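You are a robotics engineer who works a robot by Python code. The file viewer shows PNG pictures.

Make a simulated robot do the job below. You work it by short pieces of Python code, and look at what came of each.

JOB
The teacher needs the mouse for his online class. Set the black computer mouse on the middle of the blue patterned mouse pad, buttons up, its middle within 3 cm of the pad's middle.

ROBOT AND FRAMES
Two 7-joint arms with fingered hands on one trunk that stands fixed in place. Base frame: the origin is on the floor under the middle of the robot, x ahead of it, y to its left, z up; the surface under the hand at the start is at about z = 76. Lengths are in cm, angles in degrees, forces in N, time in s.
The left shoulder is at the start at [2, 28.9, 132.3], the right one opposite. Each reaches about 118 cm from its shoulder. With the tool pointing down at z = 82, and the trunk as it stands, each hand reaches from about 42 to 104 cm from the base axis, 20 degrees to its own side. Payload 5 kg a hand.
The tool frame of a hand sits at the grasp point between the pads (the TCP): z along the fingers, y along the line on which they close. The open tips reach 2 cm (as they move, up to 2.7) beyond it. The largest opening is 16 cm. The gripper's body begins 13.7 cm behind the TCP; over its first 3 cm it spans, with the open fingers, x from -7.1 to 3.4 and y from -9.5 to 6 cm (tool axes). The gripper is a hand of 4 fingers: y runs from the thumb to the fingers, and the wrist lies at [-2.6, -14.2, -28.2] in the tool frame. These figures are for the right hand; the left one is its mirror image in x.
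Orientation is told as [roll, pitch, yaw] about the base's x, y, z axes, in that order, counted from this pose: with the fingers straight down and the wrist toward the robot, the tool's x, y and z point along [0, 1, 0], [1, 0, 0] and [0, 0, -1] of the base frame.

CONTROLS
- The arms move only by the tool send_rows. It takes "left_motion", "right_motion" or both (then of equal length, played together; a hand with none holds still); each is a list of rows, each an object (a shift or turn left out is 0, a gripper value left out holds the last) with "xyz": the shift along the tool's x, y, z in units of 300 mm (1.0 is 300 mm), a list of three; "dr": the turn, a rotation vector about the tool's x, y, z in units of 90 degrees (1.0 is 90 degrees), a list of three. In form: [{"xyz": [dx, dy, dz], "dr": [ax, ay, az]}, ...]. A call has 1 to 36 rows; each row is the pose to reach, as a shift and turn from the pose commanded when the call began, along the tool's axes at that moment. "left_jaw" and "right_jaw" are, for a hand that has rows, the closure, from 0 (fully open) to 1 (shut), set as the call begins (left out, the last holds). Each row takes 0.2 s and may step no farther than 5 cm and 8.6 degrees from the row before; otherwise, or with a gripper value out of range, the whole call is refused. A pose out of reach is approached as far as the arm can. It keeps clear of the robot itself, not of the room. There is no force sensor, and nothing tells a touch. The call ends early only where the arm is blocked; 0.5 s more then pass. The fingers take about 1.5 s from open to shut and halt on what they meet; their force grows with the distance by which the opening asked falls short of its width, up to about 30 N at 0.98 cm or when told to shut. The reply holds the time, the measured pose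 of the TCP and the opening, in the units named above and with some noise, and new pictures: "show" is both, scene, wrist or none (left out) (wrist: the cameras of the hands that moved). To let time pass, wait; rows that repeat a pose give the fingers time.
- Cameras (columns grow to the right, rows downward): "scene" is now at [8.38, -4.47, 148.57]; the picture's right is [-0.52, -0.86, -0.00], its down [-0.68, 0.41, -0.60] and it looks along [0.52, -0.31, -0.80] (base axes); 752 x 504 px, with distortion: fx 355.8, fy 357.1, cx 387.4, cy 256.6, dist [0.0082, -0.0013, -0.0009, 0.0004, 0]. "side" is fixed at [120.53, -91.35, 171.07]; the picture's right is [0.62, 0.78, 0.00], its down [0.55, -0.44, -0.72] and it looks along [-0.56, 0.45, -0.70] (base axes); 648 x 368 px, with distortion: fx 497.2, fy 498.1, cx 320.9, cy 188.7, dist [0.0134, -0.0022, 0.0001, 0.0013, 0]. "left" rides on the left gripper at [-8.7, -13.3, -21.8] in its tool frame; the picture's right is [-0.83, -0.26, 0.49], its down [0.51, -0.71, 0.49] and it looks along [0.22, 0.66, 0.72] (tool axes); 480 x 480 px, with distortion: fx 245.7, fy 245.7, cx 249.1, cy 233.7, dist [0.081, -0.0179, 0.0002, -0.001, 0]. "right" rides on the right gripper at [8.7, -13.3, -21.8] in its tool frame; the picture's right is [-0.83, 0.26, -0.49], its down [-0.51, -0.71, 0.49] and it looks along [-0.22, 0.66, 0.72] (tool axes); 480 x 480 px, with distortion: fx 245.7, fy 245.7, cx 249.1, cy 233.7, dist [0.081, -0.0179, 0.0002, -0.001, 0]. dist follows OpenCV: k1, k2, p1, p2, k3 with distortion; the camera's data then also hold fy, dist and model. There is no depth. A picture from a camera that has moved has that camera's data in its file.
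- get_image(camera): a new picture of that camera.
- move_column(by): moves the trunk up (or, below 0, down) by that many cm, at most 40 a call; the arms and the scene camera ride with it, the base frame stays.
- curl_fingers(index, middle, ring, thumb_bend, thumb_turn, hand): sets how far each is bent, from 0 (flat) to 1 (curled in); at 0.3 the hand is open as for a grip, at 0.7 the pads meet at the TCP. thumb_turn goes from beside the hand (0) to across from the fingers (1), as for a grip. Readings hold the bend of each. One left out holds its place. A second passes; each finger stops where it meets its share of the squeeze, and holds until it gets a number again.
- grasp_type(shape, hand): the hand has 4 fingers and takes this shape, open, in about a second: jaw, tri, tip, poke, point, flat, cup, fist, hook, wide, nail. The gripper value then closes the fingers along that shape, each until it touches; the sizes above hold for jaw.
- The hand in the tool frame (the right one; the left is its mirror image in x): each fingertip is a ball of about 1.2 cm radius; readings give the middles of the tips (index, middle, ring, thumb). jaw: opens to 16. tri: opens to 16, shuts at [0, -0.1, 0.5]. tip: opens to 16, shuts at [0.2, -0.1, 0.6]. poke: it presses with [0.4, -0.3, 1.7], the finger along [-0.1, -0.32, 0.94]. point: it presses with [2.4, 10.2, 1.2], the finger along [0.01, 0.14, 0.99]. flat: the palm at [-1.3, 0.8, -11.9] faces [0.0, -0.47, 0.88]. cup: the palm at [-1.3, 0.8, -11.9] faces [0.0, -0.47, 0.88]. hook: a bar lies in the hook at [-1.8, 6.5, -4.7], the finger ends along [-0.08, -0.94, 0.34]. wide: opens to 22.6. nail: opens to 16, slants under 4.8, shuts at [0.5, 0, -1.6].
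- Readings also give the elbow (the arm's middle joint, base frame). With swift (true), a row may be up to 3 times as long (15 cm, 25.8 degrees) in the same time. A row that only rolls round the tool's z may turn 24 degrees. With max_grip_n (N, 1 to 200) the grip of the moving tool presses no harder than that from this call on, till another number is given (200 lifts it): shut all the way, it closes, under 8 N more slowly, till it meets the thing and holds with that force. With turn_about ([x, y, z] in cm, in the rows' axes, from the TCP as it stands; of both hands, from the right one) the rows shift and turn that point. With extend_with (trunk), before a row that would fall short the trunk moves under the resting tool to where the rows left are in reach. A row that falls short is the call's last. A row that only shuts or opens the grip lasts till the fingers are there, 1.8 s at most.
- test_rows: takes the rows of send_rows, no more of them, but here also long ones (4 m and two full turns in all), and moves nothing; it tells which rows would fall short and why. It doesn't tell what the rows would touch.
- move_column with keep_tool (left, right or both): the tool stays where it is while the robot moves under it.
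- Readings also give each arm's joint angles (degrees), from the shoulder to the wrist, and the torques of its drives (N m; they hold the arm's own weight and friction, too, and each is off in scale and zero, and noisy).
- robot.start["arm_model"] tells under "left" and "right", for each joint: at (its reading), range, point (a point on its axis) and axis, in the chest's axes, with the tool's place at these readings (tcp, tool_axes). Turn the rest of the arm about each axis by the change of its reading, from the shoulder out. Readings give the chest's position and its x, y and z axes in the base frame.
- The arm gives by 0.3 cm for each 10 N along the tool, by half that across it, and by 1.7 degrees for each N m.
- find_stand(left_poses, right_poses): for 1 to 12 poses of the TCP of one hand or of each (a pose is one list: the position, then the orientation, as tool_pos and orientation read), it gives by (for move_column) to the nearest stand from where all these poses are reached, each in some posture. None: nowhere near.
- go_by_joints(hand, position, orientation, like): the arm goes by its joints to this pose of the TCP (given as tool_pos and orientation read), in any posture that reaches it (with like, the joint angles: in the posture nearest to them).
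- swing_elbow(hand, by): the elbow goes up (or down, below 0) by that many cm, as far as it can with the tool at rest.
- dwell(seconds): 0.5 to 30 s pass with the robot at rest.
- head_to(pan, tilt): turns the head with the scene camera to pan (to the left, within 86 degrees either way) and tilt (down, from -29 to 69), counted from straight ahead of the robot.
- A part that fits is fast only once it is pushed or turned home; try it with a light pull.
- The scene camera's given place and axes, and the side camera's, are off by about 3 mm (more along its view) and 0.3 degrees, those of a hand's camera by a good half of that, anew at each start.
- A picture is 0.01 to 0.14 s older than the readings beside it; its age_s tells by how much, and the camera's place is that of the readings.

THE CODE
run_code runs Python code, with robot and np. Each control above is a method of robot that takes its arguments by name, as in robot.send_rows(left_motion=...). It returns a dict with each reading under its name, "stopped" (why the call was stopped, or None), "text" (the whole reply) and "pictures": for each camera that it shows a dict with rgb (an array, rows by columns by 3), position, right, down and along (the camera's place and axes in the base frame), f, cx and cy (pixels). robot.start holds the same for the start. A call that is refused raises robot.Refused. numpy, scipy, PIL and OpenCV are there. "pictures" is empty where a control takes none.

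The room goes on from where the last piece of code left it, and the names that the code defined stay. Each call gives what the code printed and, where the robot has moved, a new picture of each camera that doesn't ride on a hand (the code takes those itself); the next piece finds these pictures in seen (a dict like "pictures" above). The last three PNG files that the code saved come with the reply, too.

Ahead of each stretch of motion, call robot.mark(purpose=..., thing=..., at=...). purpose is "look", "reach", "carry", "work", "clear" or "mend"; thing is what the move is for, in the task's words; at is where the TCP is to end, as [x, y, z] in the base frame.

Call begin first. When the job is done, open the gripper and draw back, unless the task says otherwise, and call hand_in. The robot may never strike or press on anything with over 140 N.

Request:
begin()

```text
The code runs in /workdir/runs/start0.
t: 0.0
left_tool_pos: [59.03, -11.32, 102.73]
left_orientation: [0.0, 0.1, 0.0]
left_finger_gap: 15.95
left_shape: jaw
left_bend: [0.3, 0.3, 0.3, 0.3, 0.97]
left_fingertips: [[-1.07, 9.12, 0.55], [1.84, 9.16, 0.67], [4.76, 9.29, -0.06], [-0.07, -9.32, 0.3]]
left_joint angles: [127.1, -3.4, 53.4, 108.4, 76.5, 55.5, -63.8]
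left_joint torques: [38.2, 6.97, 12.41, -4.8, -2.49, 2.0, 0.46]
left_elbow: [38.69, 23.44, 157.77]
right_tool_pos: [46.87, -62.49, 94.9]
right_orientation: [0.1, 0.1, 0.0]
right_finger_gap: 15.95
right_shape: jaw
right_bend: [0.3, 0.3, 0.3, 0.3, 0.97]
right_fingertips: [[1.15, 9.16, 0.48], [-1.93, 9.23, 0.59], [-4.85, 9.34, -0.04], [0.05, -9.24, 0.24]]
right_joint angles: [143.1, 25.6, -43.4, 122.7, -69.3, 37.9, 27.7]
right_joint torques: [28.15, -21.26, -4.1, -9.76, 1.15, 3.58, 0.13]
right_elbow: [27.51, -50.51, 162.16]
trunk travel left (down, up): [-32.5, 36.5]
chest position: [0.78, -0.48, 132.23]
chest axes: [[1.0, 0.0001, -0.0065], [0.0, 1.0, 0.004], [0.0065, -0.004, 1.0]]
head pan, tilt: [-31.2, 52.4]
at 0 s; pictures: scene, side
```

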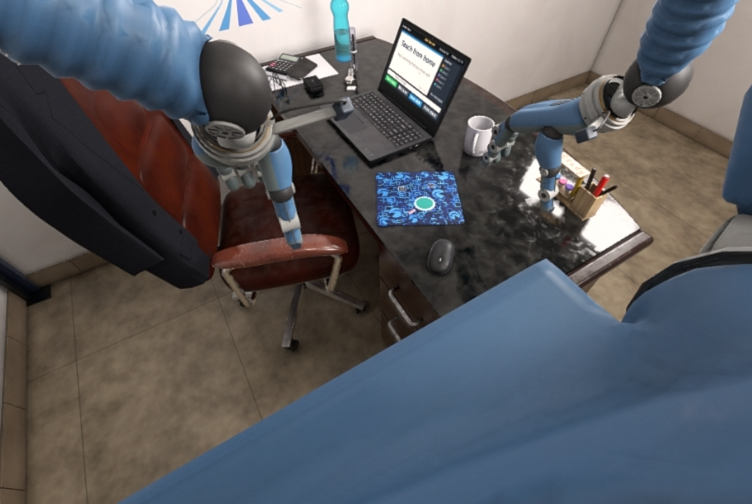

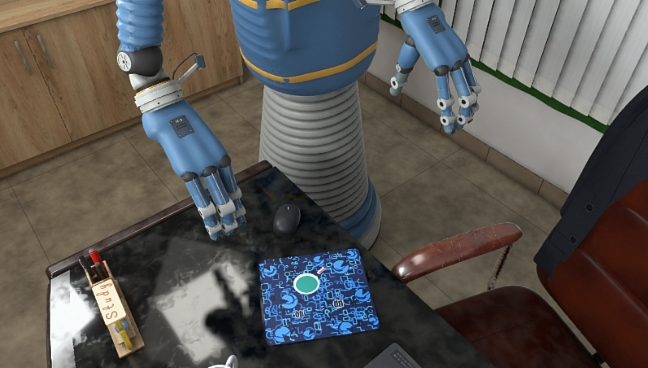

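```python
import cv2
from PIL import Image
print(robot.start.keys())
P=robot.start['pictures']
for k,v in P.items(): print(k,{a:(b if a!='rgb' else b.shape) for a,b in v.items()})
def crop(p,box,s,name):
    im=Image.fromarray(p['rgb']).crop(box); im=im.resize((im.width*s,im.height*s),Image.BICUBIC); im.save(name)
crop(P['scene'],(350,150,510,300),6,'a.png')
crop(P['side'],(230,180,400,360),6,'b.png')
r=robot.get_image(camera='right')
print(r.keys())
pr=r['pictures']['right']
print({a:(b if a!='rgb' else b.shape) for a,b in pr.items()})
crop(pr,(0,0,480,480),2,'c.png')
```

```text
dict_keys(['stopped', 'text', 't', 'left_tool_pos', 'left_orientation', 'left_finger_gap', 'left_shape', 'left_bend', 'left_fingertips', 'left_joint angles', 'left_joint torques', 'left_elbow', 'right_tool_pos', 'right_orientation', 'right_finger_gap', 'right_shape', 'right_bend', 'right_fingertips', 'right_joint angles', 'right_joint torques', 'right_elbow', 'trunk travel left (down, up)', 'chest position', 'chest axes', 'head pan, tilt', 'pictures', 'arm_model'])
scene {'position': array([  8.38,  -4.47, 148.57]), 'right': array([-5.182e-01, -8.553e-01, -1.000e-04]), 'down': array([-0.6813,  0.4129, -0.6044]), 'along': array([ 0.517 , -0.3132, -0.7967]), 'f': 355.8, 'cx': 387.4, 'cy': 256.6, 'fy': 357.1, 'dist': array([ 0.0082, -0.0013, -0.0009,  0.0004,  0.    ]), 'model': 'radial', 'age_s': 0.038, 'rgb': (504, 752, 3)}
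right {'position': array([ 33.67, -53.89, 116.63]), 'right': array([ 0.2603, -0.8349,  0.485 ]), 'down': array([-0.7081, -0.5065, -0.4919]), 'along': array([ 0.6563, -0.2155, -0.723 ]), 'f': 245.7, 'cx': 249.1, 'cy': 233.7, 'fy': 245.7, 'dist': array([ 0.081 , -0.0179,  0.0002, -0.001 ,  0.    ]), 'model': 'radial', 'age_s': 0.016, 'rgb': (480, 480, 3)}
left {'position': array([ 45.8 , -19.97, 124.5 ]), 'right': array([-0.2609, -0.8339, -0.4864]), 'down': array([-0.7088,  0.5076, -0.4899]), 'along': array([ 0.6554,  0.217 , -0.7235]), 'f': 245.7, 'cx': 249.1, 'cy': 233.7, 'fy': 245.7, 'dist': array([ 0.081 , -0.0179,  0.0002, -0.001 ,  0.    ]), 'model': 'radial', 'age_s': 0.04, 'rgb': (480, 480, 3)}
side {'position': array([120.53, -91.35, 171.07]), 'right': array([0.6249, 0.7807, 0.    ]), 'down': array([ 0.5451, -0.4363, -0.716 ]), 'along': array([-0.559 ,  0.4474, -0.6981]), 'f': 497.2, 'cx': 320.9, 'cy': 188.7, 'fy': 498.1, 'dist': array([ 0.0134, -0.0022,  0.0001,  0.0013,  0.    ]), 'model': 'radial', 'age_s': 0.066, 'rgb': (368, 648, 3)}
dict_keys(['stopped', 'text', 'taken', 'pictures'])
{'position': array([ 33.67, -53.89, 116.63]), 'right': array([ 0.2603, -0.8349,  0.485 ]), 'down': array([-0.7081, -0.5065, -0.4919]), 'along': array([ 0.6563, -0.2155, -0.723 ]), 'f': 245.7, 'cx': 249.1, 'cy': 233.7, 'fy': 245.7, 'dist': array([ 0.081 , -0.0179,  0.0002, -0.001 ,  0.    ]), 'model': 'radial', 'age_s': 0.016, 'rgb': (480, 480, 3)}
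at 0 s; pictures: a.png, b.png, c.png
```

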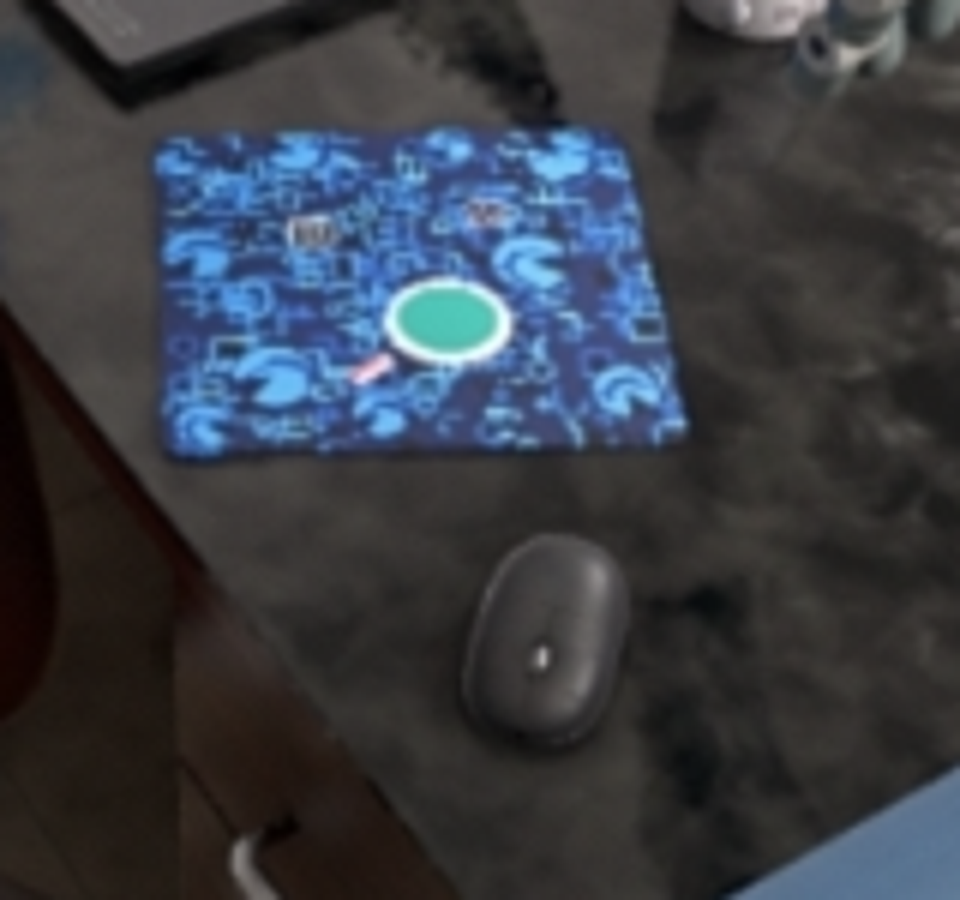

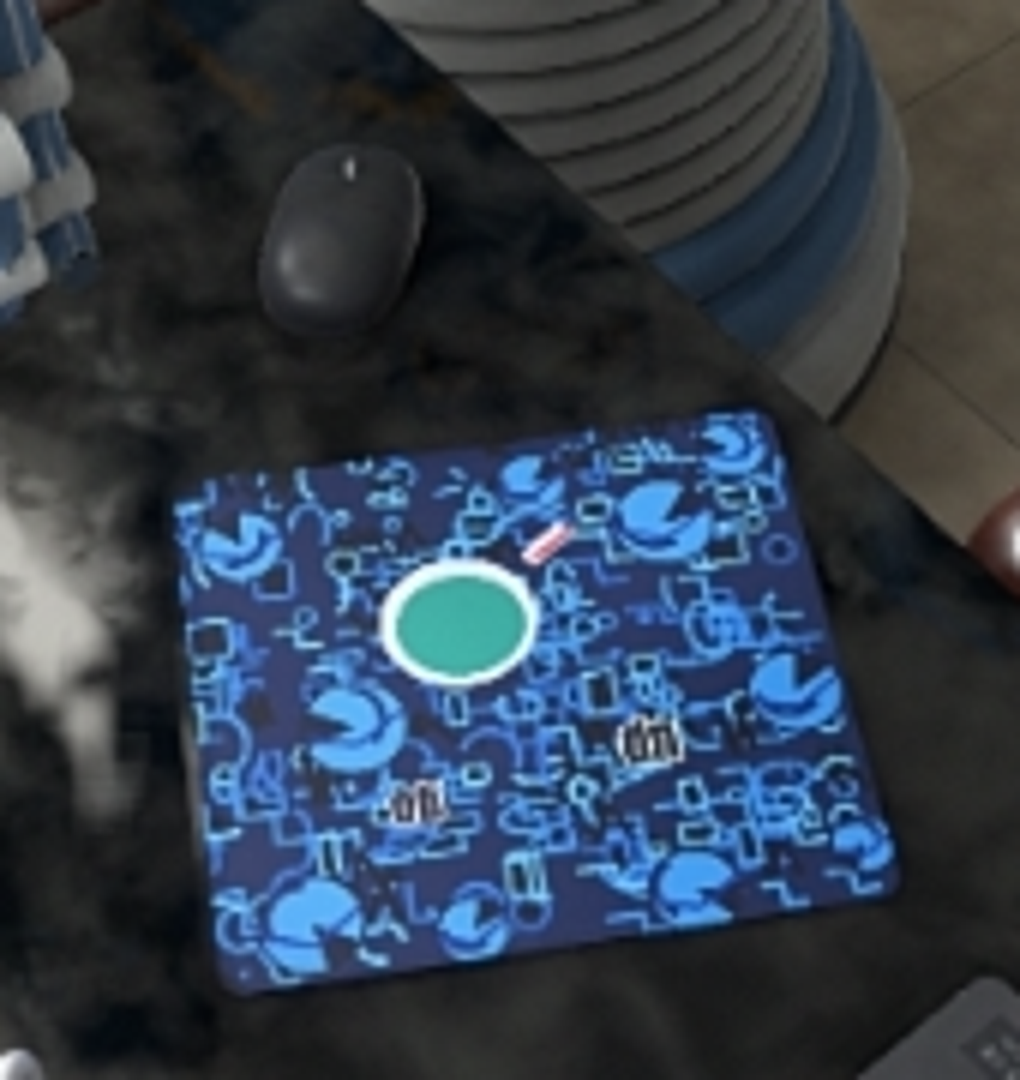

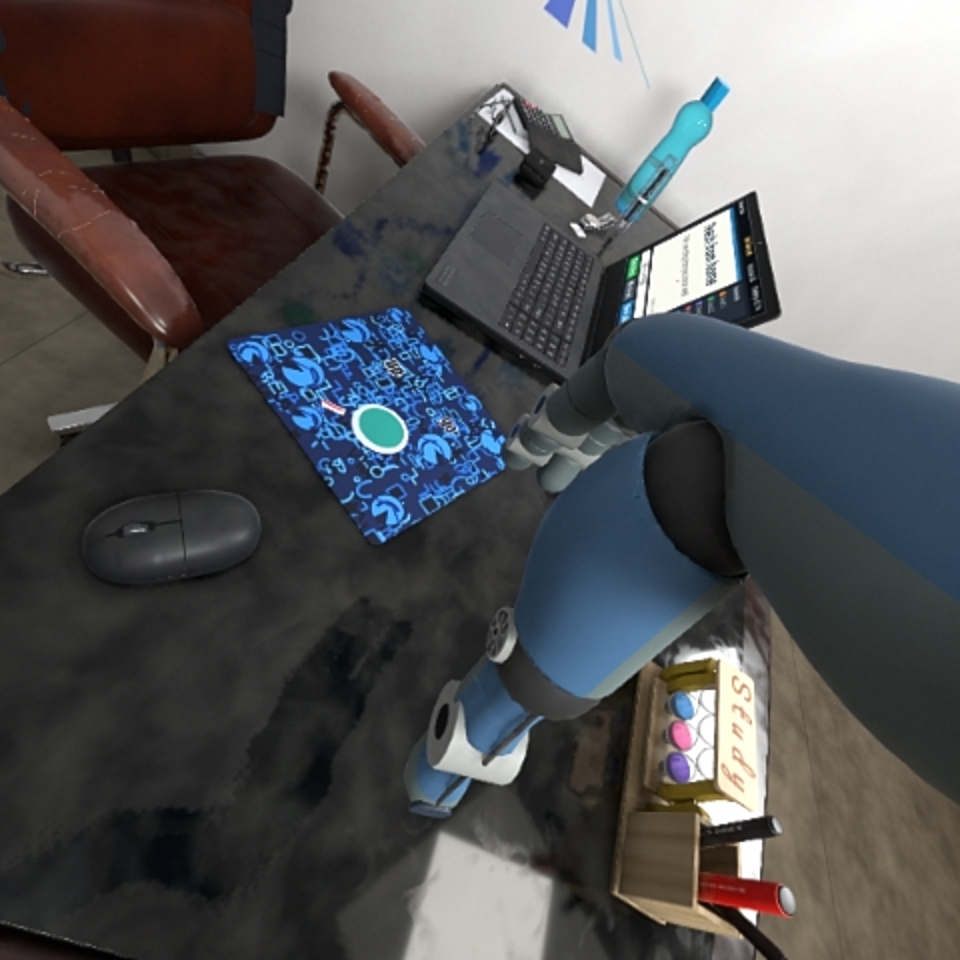

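```python
def ray(p,uv):
    K=np.array([[p['f'],0,p['cx']],[0,p['fy'],p['cy']],[0,0,1]])
    x,y=cv2.undistortPoints(np.array([[uv]],float),K,np.array(p['dist']))[0,0]
    d=x*np.array(p['right'])+y*np.array(p['down'])+np.array(p['along'])
    return np.array(p['position']),d/np.linalg.norm(d)
def proj(p,X):
    X=np.atleast_2d(X).astype(float)
    K=np.array([[p['f'],0,p['cx']],[0,p['fy'],p['cy']],[0,0,1]])
    R=np.array([p['right'],p['down'],p['along']])
    C=(X-p['position'])@R.T
    return cv2.projectPoints(C,np.zeros(3),np.zeros(3),K,np.array(p['dist']))[0][:,0]
def tri(obs):
    A=np.zeros((3,3));b=np.zeros(3)
    for p,uv in obs:
        o,d=ray(p,uv);M=np.eye(3)-np.outer(d,d);A+=M;b+=M@o
    X=np.linalg.solve(A,b)
    return X,[np.round(proj(p,X)[0]-uv,1) for p,uv in obs]
def onz(p,uv,z):
    o,d=ray(p,uv);return o+d*(z-o[2])/d[2]
sc=lambda u,v:(350+(u+.5)/6-.5,150+(v+.5)/6-.5)
sd=lambda u,v:(230+(u+.5)/6-.5,180+(v+.5)/6-.5)
rr=lambda u,v:((u+.5)/2-.5,(v+.5)/2-.5)
S,D=P['scene'],P['side']
pts={'green':(sc(449,320),sd(460,623),rr(380,428)),
'c1':(sc(163,462),sd(770,402),rr(223,338)),
'c2':(sc(694,443),sd(168,480),rr(375,548)),
'c3':(sc(153,135),sd(908,898),rr(406,304)),
'c4':(sc(623,125),sd(222,998),None),
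'wheel':(sc(541,657),sd(350,166),rr(138,528))}
for k,(a,b,c) in pts.items():
    obs=[(S,a),(D,b)]+([(pr,c)] if c else [])
    X,e=tri(obs);print(k,X.round(2),e,[onz(p,uv,76).round(1) for p,uv in obs])
crop(pr,(25,225,145,310),8,'a.png')
crop(P['left'],(0,0,480,480),2,'b.png')
```

```text
green [ 66.62 -52.43  75.97] [array([ 0.5, -0.5]), array([0.3, 0.3]), array([-0.9,  0.1])] [array([ 66.5, -52.2,  76. ]), array([ 66.5, -52.4,  76. ]), array([ 66.7, -52.6,  76. ])]
c1 [ 66.1  -36.17  76.03] [array([ 0.5, -1.4]), array([0.1, 0.8]), array([-2.9,  0.3])] [array([ 65.8, -35.8,  76. ]), array([ 65.9, -36. ,  76. ]), array([ 66.5, -36.4,  76. ])]
c2 [ 54.23 -57.5   76.23] [array([ 0.7, -1.2]), array([0.3, 0.6]), array([-2.1,  0.7])] [array([ 54.1, -57.2,  76. ]), array([ 53.9, -57.4,  76. ]), array([ 54.6, -57.8,  76. ])]
c3 [ 85.78 -47.08  76.04] [array([ 0.6, -0.7]), array([0.6, 0.2]), array([-1. ,  0.4])] [array([ 85.6, -46.8,  76. ]), array([ 85.6, -47.1,  76. ]), array([ 86.2, -47.2,  76. ])]
c4 [ 73.64 -68.21  75.94] [array([0.1, 0. ]), array([ 0.1, -0. ])] [array([ 73.6, -68.1,  76. ]), array([ 73.7, -68.2,  76. ])]
wheel [ 46.68 -42.96  78.45] [array([ 0.7, -0.9]), array([0.4, 0.7]), array([-3.2,  0.5])] [array([ 47.9, -44. ,  76. ]), array([ 44.4, -41.6,  76. ]), array([ 47.7, -42.5,  76. ])]
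at 0 s; pictures: a.png, b.png
```

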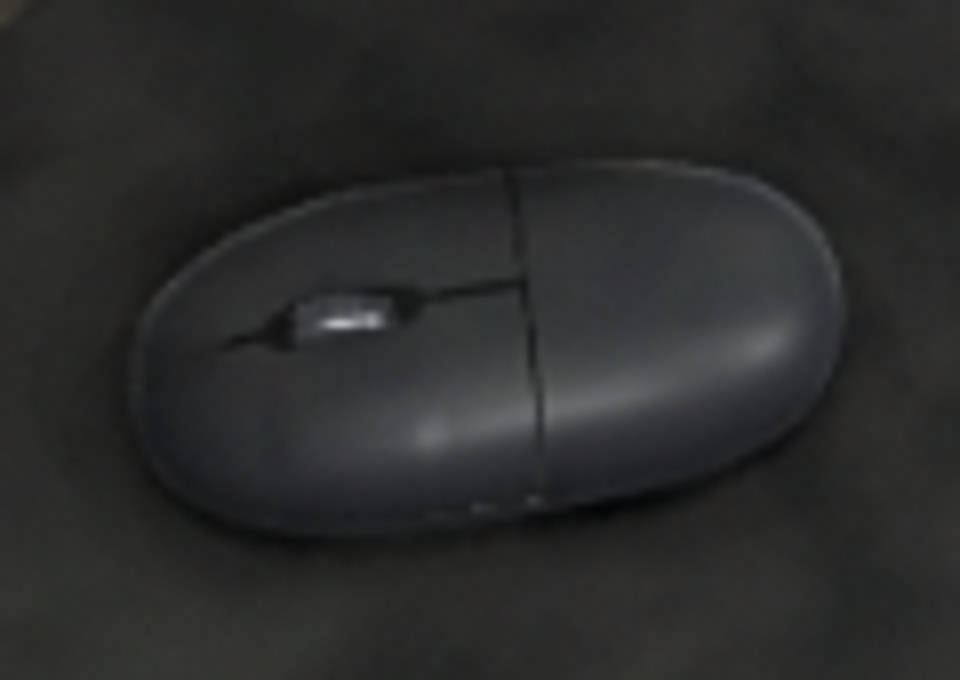

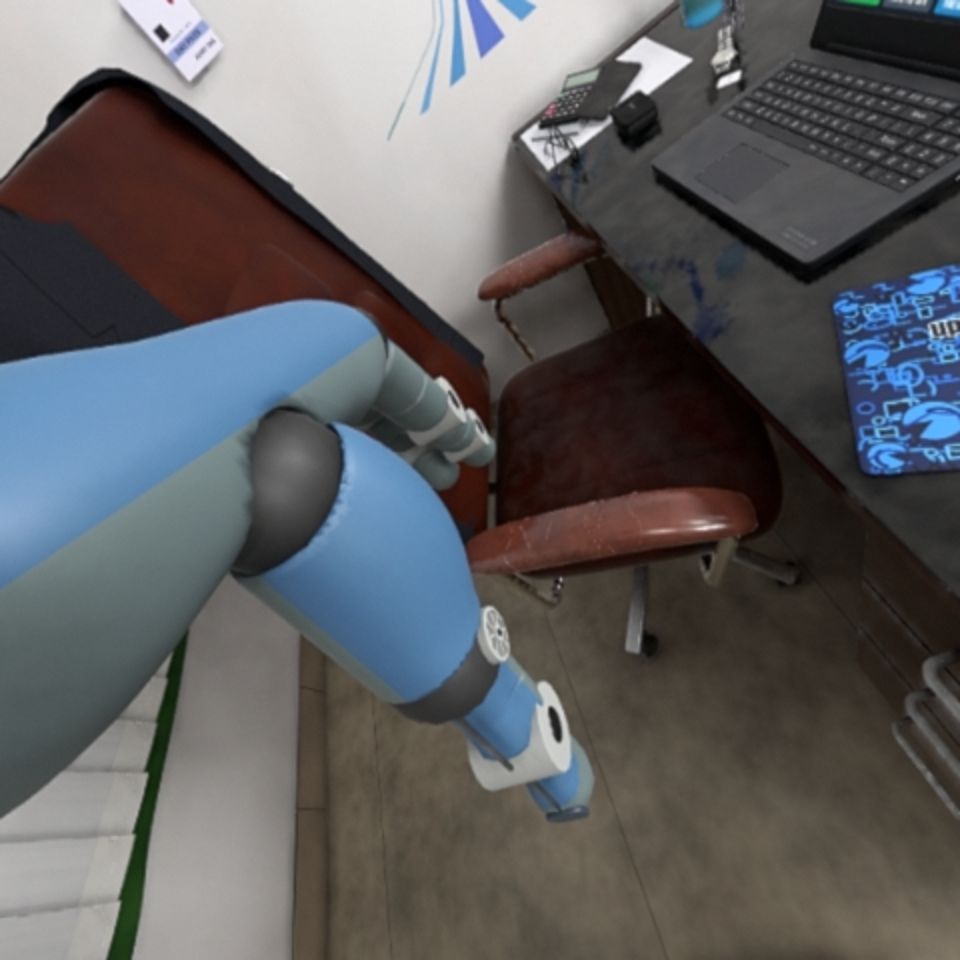

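```python
from scipy.optimize import least_squares
from scipy.spatial import ConvexHull
r8=lambda u,v:(25+(u+.5)/8-.5,225+(v+.5)/8-.5)
oR=np.array([r8(*q) for q in [(128,385),(145,315),(200,258),(280,212),(380,183),(510,167),(630,160),(740,172),(810,220),(845,300),(835,370),(790,425),(700,472),(550,512),(420,530),(300,535),(210,515),(150,460)]])
oD=np.array([sd(*q) for q in [(350,143),(400,150),(424,190),(422,240),(400,295),(365,328),(320,337),(278,322),(258,280),(265,230),(290,175),(315,150)]])
oS=np.array([sc(*q) for q in [(555,533),(600,545),(628,585),(628,640),(605,700),(575,740),(540,750),(490,735),(462,690),(468,630),(490,575),(520,543)]])
def model(q,z0=75.8):
    x,y,th,a,b,h,n,zm=q
    t=np.linspace(0,2*np.pi,72,endpoint=False)
    c,s=np.cos(t),np.sin(t);ex=np.sign(c)*abs(c)**(2/n);ey=np.sign(s)*abs(s)**(2/n)
    out=[]
    for ph in np.linspace(0,1.5,12):
        out.append(np.c_[a*ex*np.cos(ph)**.8,b*ey*np.cos(ph)**.8,np.full(72,z0+zm+(h-zm)*np.sin(ph)**.8)])
    out.append(np.c_[a*ex*.92,b*ey*.88,np.full(72,z0)])
    X=np.vstack(out);R=np.array([[np.cos(th),-np.sin(th),0],[np.sin(th),np.cos(th),0],[0,0,1]])
    return X@R.T+[x,y,0]
offs={'S':np.array([0.5,-1.]),'D':np.array([.3,.5]),'R':np.array([-2.5,.4])}
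def res(q):
    X=model(q);r=[]
    for p,o,k in ((S,oS,'S'),(D,oD,'D'),(pr,oR,'R')):
        U=proj(p,X)-offs[k];E=ConvexHull(U).equations
        r+=list((o@E[:,:2].T+E[:,2]).max(1))
    r.append((q[7]-1)*2)
    return np.array(r)
f=least_squares(res,[48.5,-44.5,-.7,5.5,3,3,2.5,1]);print(f.x.round(2),np.degrees(f.x[2]),np.abs(f.fun).mean())
for uv in [(215,348),(290,325),(420,300),(522,283)]: print(onz(pr,np.array(r8(*uv))+offs['R'],78.5).round(2))
print(robot.start['arm_model']['right'])
```

```text
[ 48.25 -44.74  -0.85   5.15   3.23   3.23   2.49   0.28] -48.549547029858616 0.46545747345961563
[ 45.36 -41.93  78.5 ]
[ 46.13 -42.46  78.5 ]
[ 47.33 -43.62  78.5 ]
[ 48.3  -44.61  78.5 ]
{'at': [143.1, 25.58, -43.41, 122.7, -69.33, 37.89, 27.68], 'range': [[-66.0, 170.0], [-23.0, 147.0], [-147.0, 147.0], [2.0, 144.0], [-164.0, 164.0], [-115.0, 115.0], [-172.0, 172.0]], 'point': [[1.14, -20.29, 0.18], [1.14, -28.38, 0.22], [8.35, -34.13, 9.96], [26.57, -49.71, 30.39], [29.59, -55.98, 18.64], [31.06, -64.19, -8.16], [34.42, -64.22, -12.51]], 'axis': [[0.0, -1.0, 0.004], [0.8035, -0.0024, -0.5953], [0.5369, -0.4288, 0.7265], [0.7389, 0.6546, -0.1598], [0.0524, -0.2922, -0.9549], [0.3677, -0.8834, 0.2905], [0.6116, -0.0057, -0.7912]], 'slides': [False, False, False, False, False, False, False], 'tcp': [45.65, -61.75, -36.2], 'tool_axes': [[-0.0001, 1.0, -0.0072], [0.9999, 0.0002, 0.0123], [0.0123, -0.0072, -0.9999]]}
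at 0 s; pictures: none, as the robot has not moved
```

```python
from scipy.spatial.transform import Rotation as Rot, Slerp
from scipy.interpolate import CubicSpline, PchipInterpolator
R0=np.array([[0,1,0],[1,0,0],[0,0,-1.]]).T
def Rof(o): return Rot.from_euler('xyz',o,degrees=True).as_matrix()@R0
cmd={'p':np.array(robot.start['right_tool_pos']),'o':np.array(robot.start['right_orientation'])}
def rows_of(poses):
    Rc=Rof(cmd['o']);out=[]
    for p,o in poses:
        out.append({'xyz':(Rc.T@(np.array(p)-cmd['p'])/30).tolist(),'dr':(Rot.from_matrix(Rc.T@Rof(o)).as_rotvec(degrees=True)/90).tolist()})
    return out
def path(way,o1,n):
    W=np.vstack([cmd['p']]+[np.array(w,float) for w in way])
    s=np.r_[0,np.cumsum(np.linalg.norm(np.diff(W,axis=0),axis=1))];s/=s[-1]
    f=PchipInterpolator(s,W)
    t=np.arange(1,n+1)/n;u=0.35*t+0.65*(3*t**2-2*t**3)
    return [(f(x),cmd['o']+(np.array(o1)-cmd['o'])*x) for x in u]
def go(poses,**kw):
    r=robot.send_rows(right_motion=rows_of(poses),**kw)
    cmd['p']=np.array(poses[-1][0],float);cmd['o']=np.array(poses[-1][1],float)
    print('stopped',r['stopped']);show(r);return r
def show(r):
    for k in ['t','right_tool_pos','right_orientation','right_finger_gap','right_bend','right_fingertips','right_joint angles','right_joint torques','right_elbow']: print(k,r[k])
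o=[0,0,43]
print(robot.test_rows(right_motion=rows_of([([48.3,-44.7,86],o),([48.3,-44.7,79],o),([48.3,-44.7,85],o),([69.9,-52.2,85],o),([69.9,-52.2,79.2],o),([67,-54,95],o)]))['text'])
C=np.array([[66.1,-36.17],[54.23,-57.5],[85.78,-47.08],[73.64,-68.21]]);print(C.mean(0))
```

```text
every row is in reach
right fingertips at the last pose, as now bent (base frame): [[72.8, -46.9, 94.7], [74.9, -49.0, 94.6], [77.0, -51.1, 95.2], [60.1, -60.3, 94.9]]
[ 69.9375 -52.24  ]
at 0 s; pictures: scene, side
```

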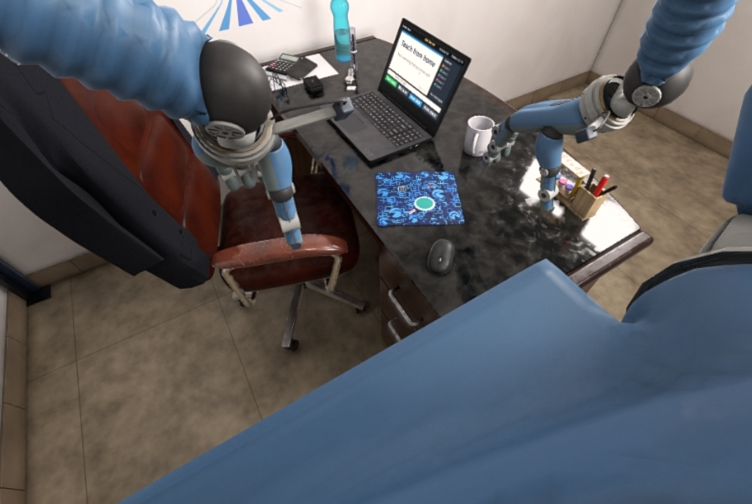

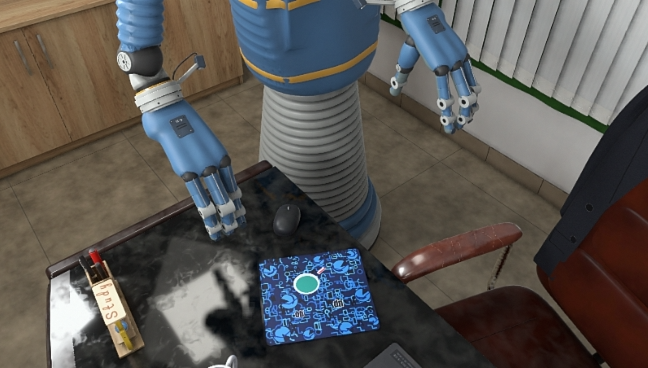

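```python
robot.mark(purpose='reach',thing='black computer mouse',at=[48.3,-44.7,79])
r=robot.grasp_type(shape='tri',hand='right');show(r)
r=go(path([[48.0,-49.5,91],[48.2,-44.6,85]],[0,0,43],10),right_jaw=0.38,show='both')
p2=r['pictures']['right'];crop(p2,(0,0,480,480),2,'a.png')
```

```text
t 0.9
right_tool_pos [46.75, -62.56, 94.95]
right_orientation [0.2, 0.2, 0.0]
right_finger_gap 15.78
right_bend [0.31, 0.3, 0.94, 0.3, 0.97]
right_fingertips [[1.53, 9.09, 0.43], [-1.6, 9.17, 0.62], [-4.49, -1.09, -8.48], [0.05, -9.24, 0.24]]
right_joint angles [143.2, 25.6, -43.5, 122.7, -69.4, 37.8, 27.8]
right_joint torques [28.76, -21.53, -4.33, -9.51, 1.2, 3.67, 0.03]
right_elbow [27.51, -50.51, 162.16]
stopped None
t 4.2
right_tool_pos [48.21, -44.72, 84.93]
right_orientation [-0.3, -0.2, 43.2]
right_finger_gap 9.96
right_bend [0.45, 0.45, 0.95, 0.45, 0.99]
right_fingertips [[1.5, 6.11, 0.66], [-1.56, 6.13, 0.57], [-4.53, -1.04, -8.59], [-0.12, -6.29, 0.48]]
right_joint angles [127.2, 23.3, -25.6, 119.7, -81.9, 43.6, 7.5]
right_joint torques [33.72, -11.76, -2.58, -5.11, 0.33, 3.73, 0.17]
right_elbow [36.14, -48.1, 154.23]
at 4 s; pictures: scene, side, a.png
```

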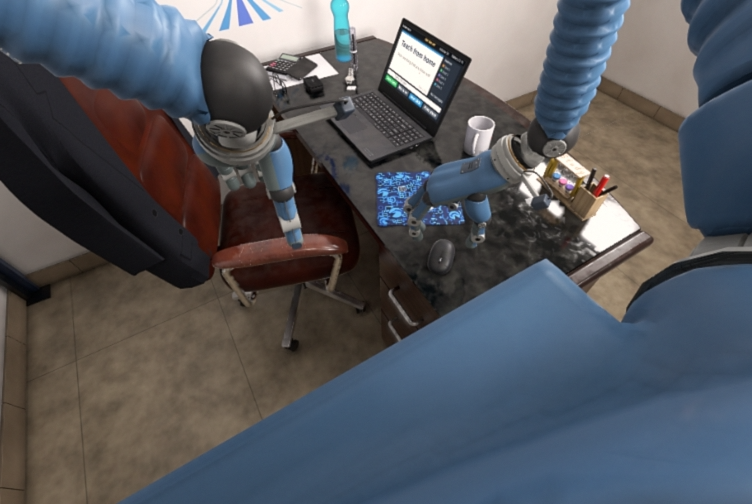

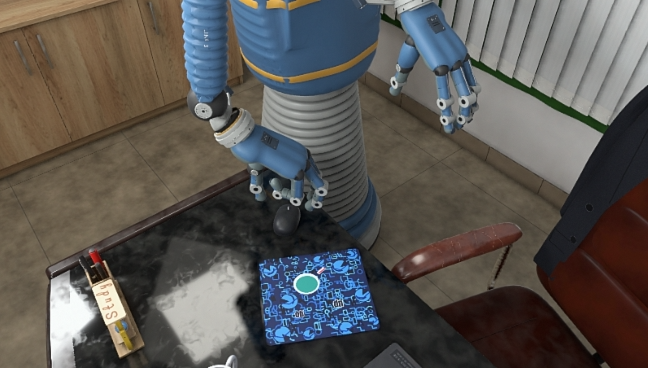

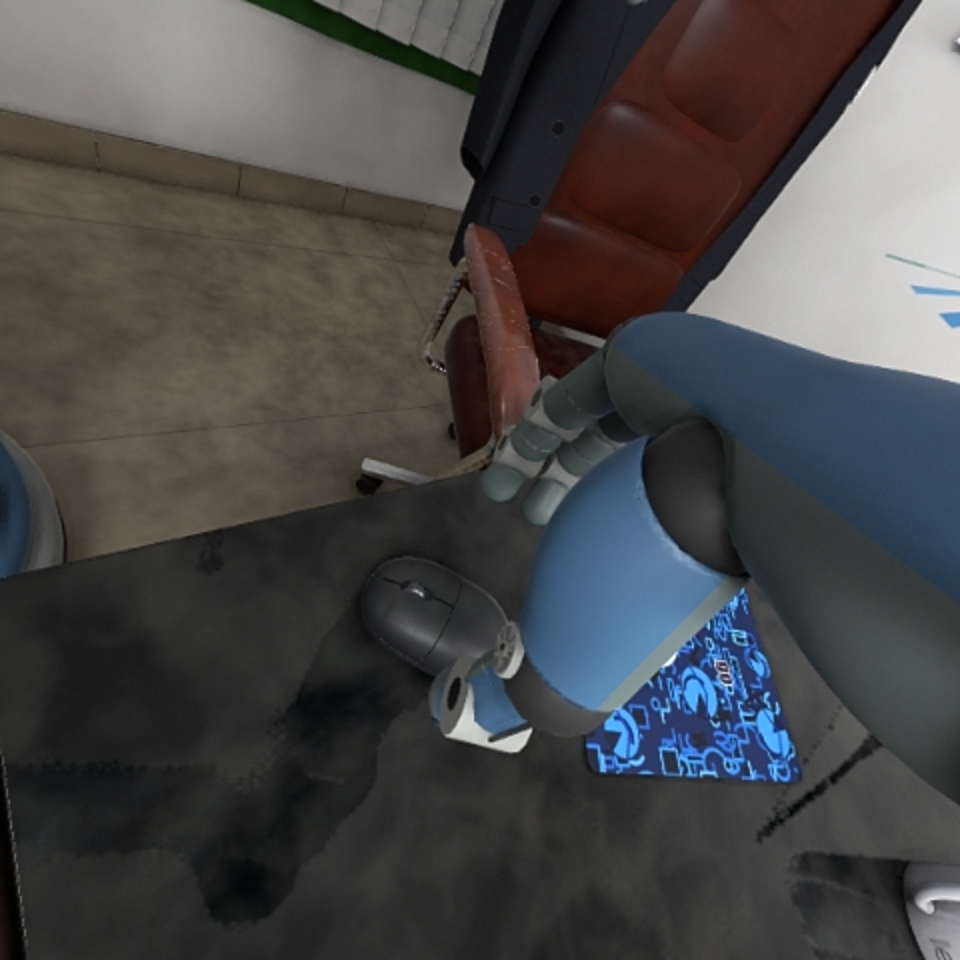

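```python
def overlay(p,box,s,name,pts,hull=None):
    im=np.array(Image.fromarray(p['rgb']).crop(box).resize(((box[2]-box[0])*s,(box[3]-box[1])*s),Image.BICUBIC))
    im=(255*(im/255.)**0.7).astype(np.uint8)
    T=lambda U:((U-np.array(box[:2])+.5)*s-.5)
    if hull is not None:
        U=T(proj(p,hull));h=ConvexHull(U).vertices;cv2.polylines(im,[U[h].astype(np.int32)],True,(0,255,0),1)
    if len(pts):
        for u in T(proj(p,np.array(pts))): cv2.circle(im,tuple(int(a) for a in u),3,(255,0,0),-1)
    Image.fromarray(im).save(name)
def tips(r): return np.array(r['right_tool_pos'])+np.array(r['right_fingertips'])@Rof(r['right_orientation']).T
print(tips(r))
overlay(p2,(165,220,295,385),7,'a.png',list(tips(r))+[[48.3,-44.61,78.9]],model(f.x))
overlay(seen['side'],(235,160,345,250),9,'b.png',list(tips(r)),model(f.x))
overlay(seen['scene'],(395,195,505,290),9,'c.png',list(tips(r)),model(f.x))
print(tri([(pr,rr(375,548)),(p2,rr(586,774))]))
print(tri([(S,sc(623,125)),(D,sd(222,998)),(p2,rr(803,783))]))
```

```text
[[ 51.64122959 -39.44492801  84.28348705]
 [ 53.74990194 -41.6617604   84.38957703]
 [ 50.50012634 -48.72190283  93.53991841]
 [ 43.70990002 -49.11393674  84.42868162]]
(array([ 55.21187503, -57.92351959,  74.85656347]), [array([0. , 0.1]), array([ 0.1, -0.2])])
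(array([ 73.6735812 , -68.18904653,  75.99214874]), [array([ 0. , -0.2]), array([ 0.2, -0.1]), array([-0.3,  0.3])])
at 4 s; pictures: a.png, b.png, c.png
```

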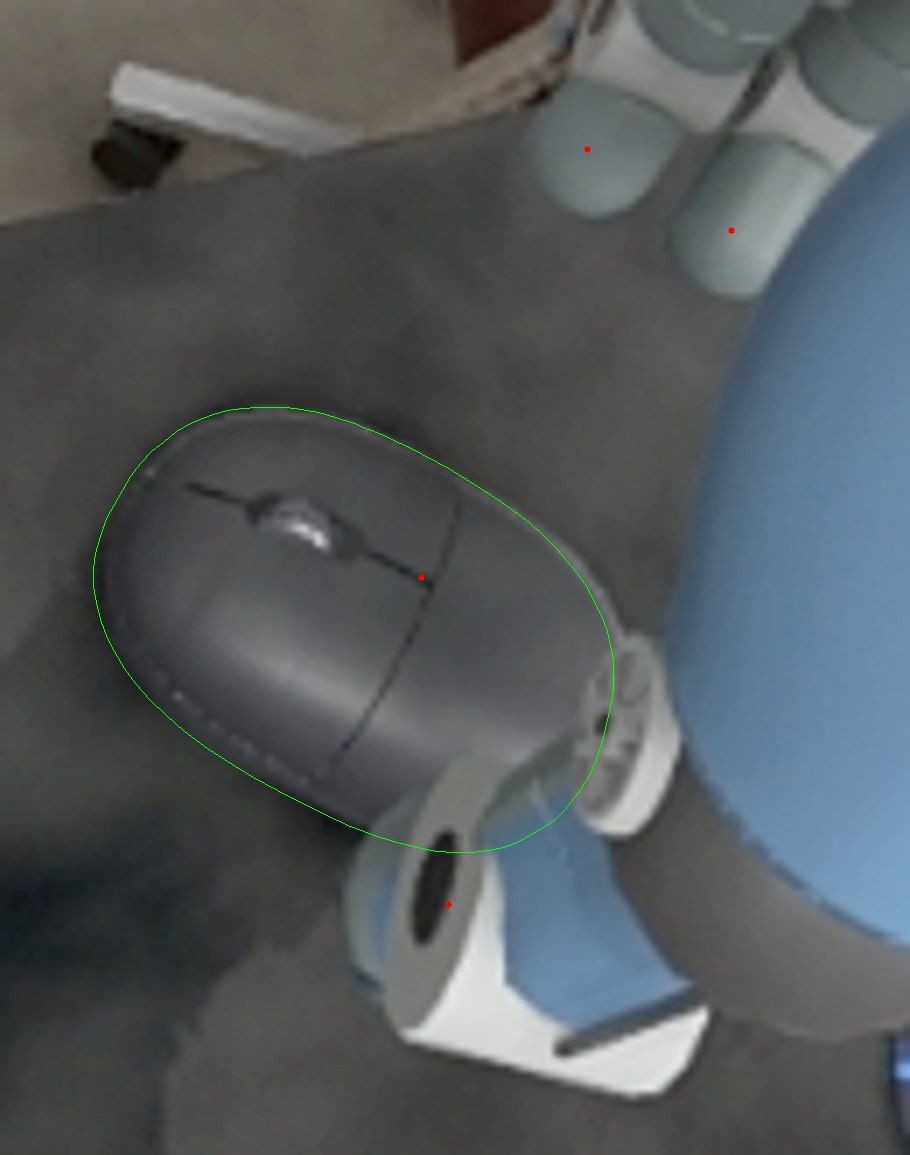

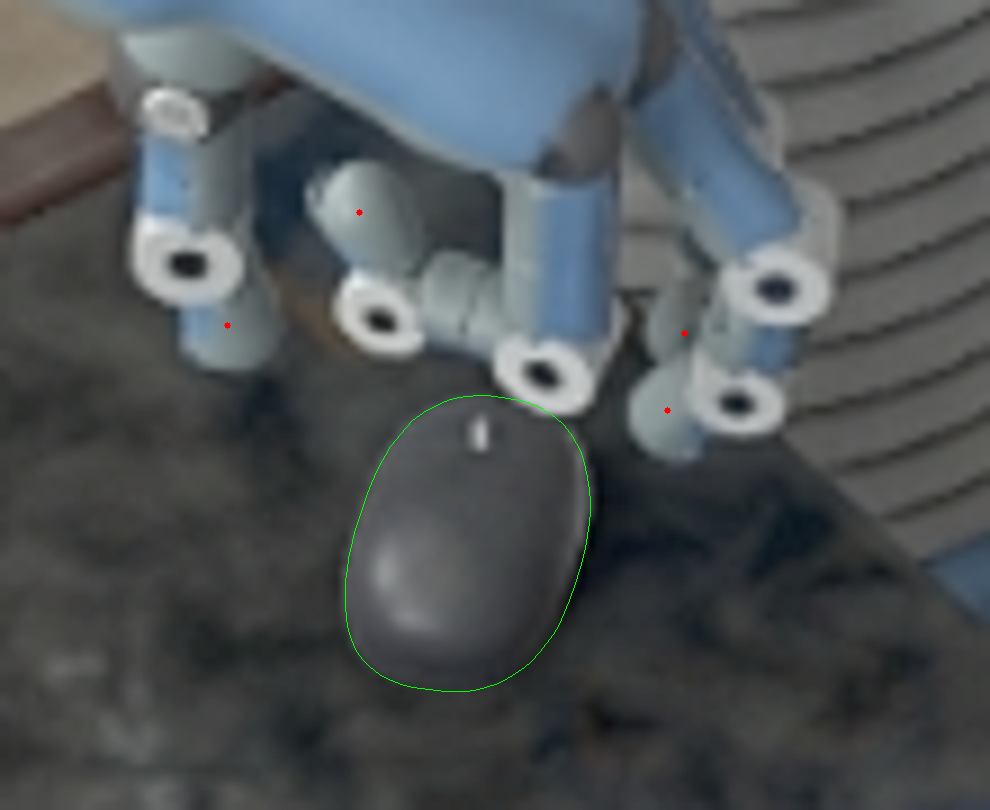

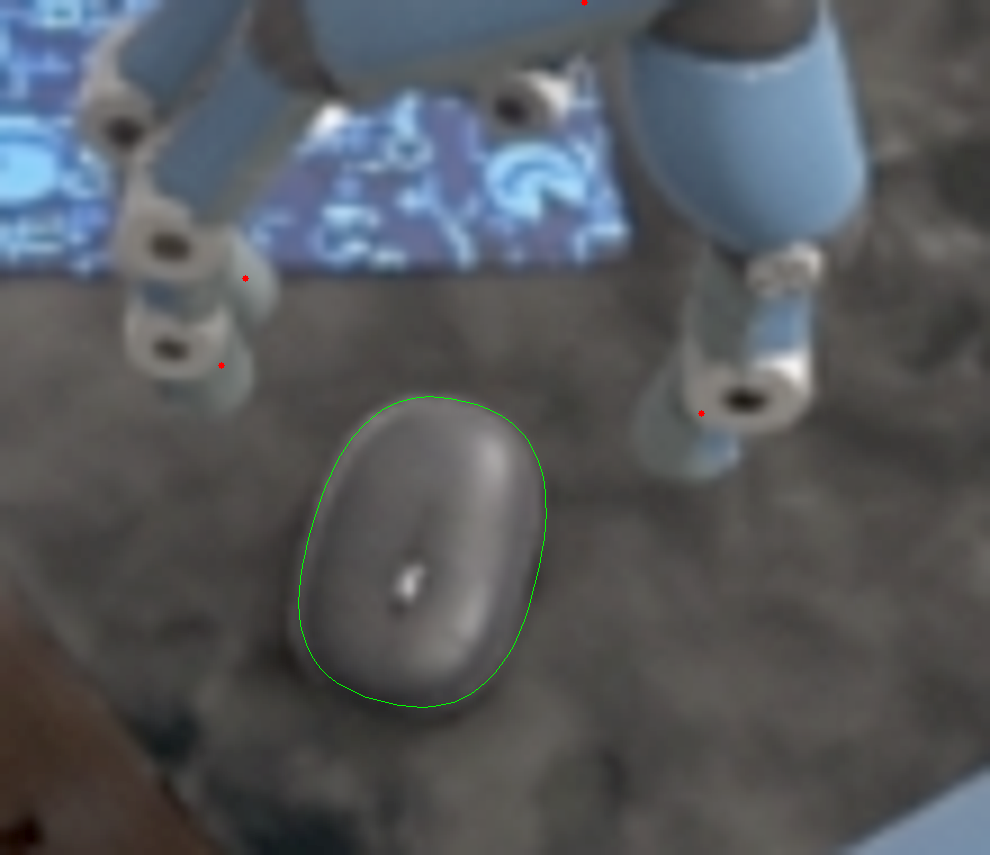

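```python
robot.mark(purpose='reach',thing='black computer mouse',at=[48.4,-44.75,77.95])
r=go(path([[48.4,-44.75,77.95]],[0,0,43],6),show='both')
print(tips(r))
overlay(r['pictures']['right'],(165,200,315,385),6,'a.png',list(tips(r)),model(f.x))
overlay(r['pictures']['side'],(235,170,345,260),9,'b.png',list(tips(r)),model(f.x))
overlay(r['pictures']['scene'],(395,200,505,295),9,'c.png',list(tips(r)),model(f.x))
```

```text
stopped None
t 6.5
right_tool_pos [48.28, -44.83, 78.01]
right_orientation [-0.4, -0.1, 43.0]
right_finger_gap 9.97
right_bend [0.45, 0.45, 0.95, 0.45, 0.99]
right_fingertips [[1.5, 6.11, 0.66], [-1.46, 6.2, 0.56], [-4.53, -1.04, -8.59], [-0.12, -6.29, 0.48]]
right_joint angles [117.5, 26.1, -20.9, 114.7, -76.5, 44.4, 1.6]
right_joint torques [35.18, -9.0, -1.47, -3.59, 0.18, 3.71, 0.08]
right_elbow [38.66, -49.6, 147.73]
[[ 51.7295899  -39.56856431  77.35020917]
 [ 53.81344745 -41.6715718   77.47102816]
 [ 50.55686699 -48.81863234  86.6295875 ]
 [ 43.76452702 -49.20940389  77.51987206]]
Traceback (most recent call last):
  File "code7", line 6, in <module>
    overlay(r['pictures']['side'],(235,170,345,260),9,'b.png',list(tips(r)),model(f.x))
            ~~~~~~~~~~~~~^^^^^^^^
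KeyError: 'side'
at 6 s; pictures: scene, side, a.png
```

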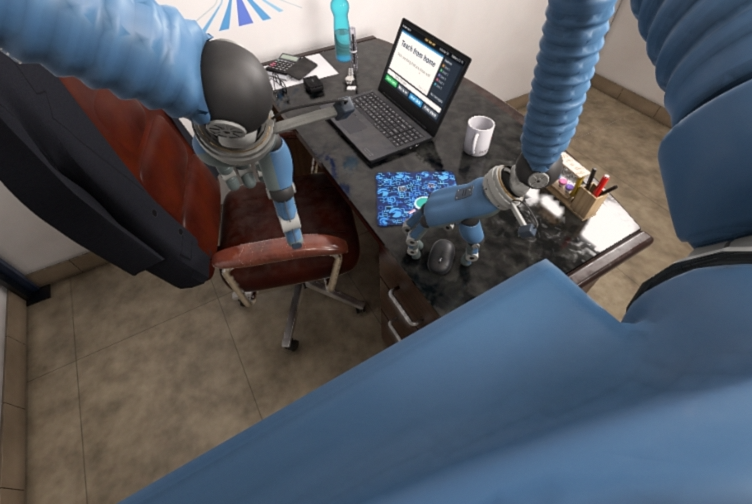

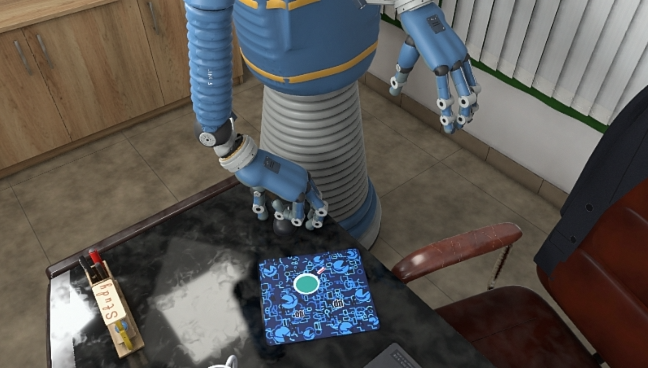

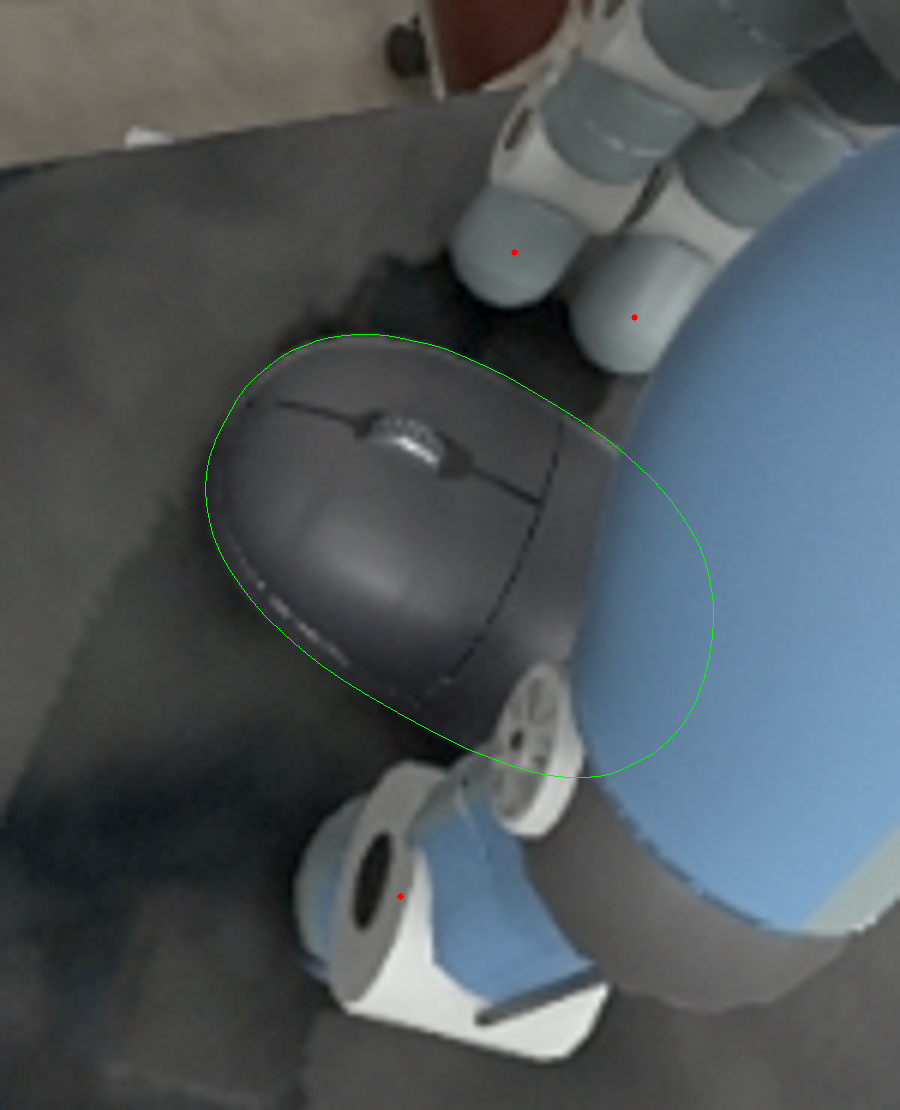

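```python
robot.mark(purpose='reach',thing='black computer mouse',at=[48.4,-44.75,77.8])
r=go([([48.4,-44.75,77.8],[0,0,43])],right_jaw=1.0,max_grip_n=9,show='both')
print(tips(r));rg=r
overlay(r['pictures']['right'],(165,200,315,385),6,'a.png',list(tips(r)),model(f.x))
overlay(r['pictures']['scene'],(395,200,505,295),9,'c.png',list(tips(r)),model(f.x))
```

```text
stopped None
t 7.2
right_tool_pos [48.27, -44.78, 78.01]
right_orientation [-0.3, -0.1, 43.0]
right_finger_gap 8.79
right_bend [0.49, 0.49, 0.95, 0.47, 1.0]
right_fingertips [[1.55, 5.43, 0.59], [-1.57, 5.4, 0.49], [-4.53, -1.04, -8.59], [0.03, -5.85, 0.51]]
right_joint angles [117.4, 26.0, -20.9, 114.6, -76.6, 44.4, 1.8]
right_joint torques [32.45, -8.94, -2.16, -3.99, 0.16, 2.91, -0.03]
right_elbow [38.85, -49.73, 147.67]
[[ 51.18703188 -39.94471922  77.42137039]
 [ 53.29239143 -42.24672695  77.53765269]
 [ 50.55713449 -48.77962289  86.62177291]
 [ 43.97360004 -48.74908975  77.48964052]]
at 7 s; pictures: scene, side, a.png, c.png
```

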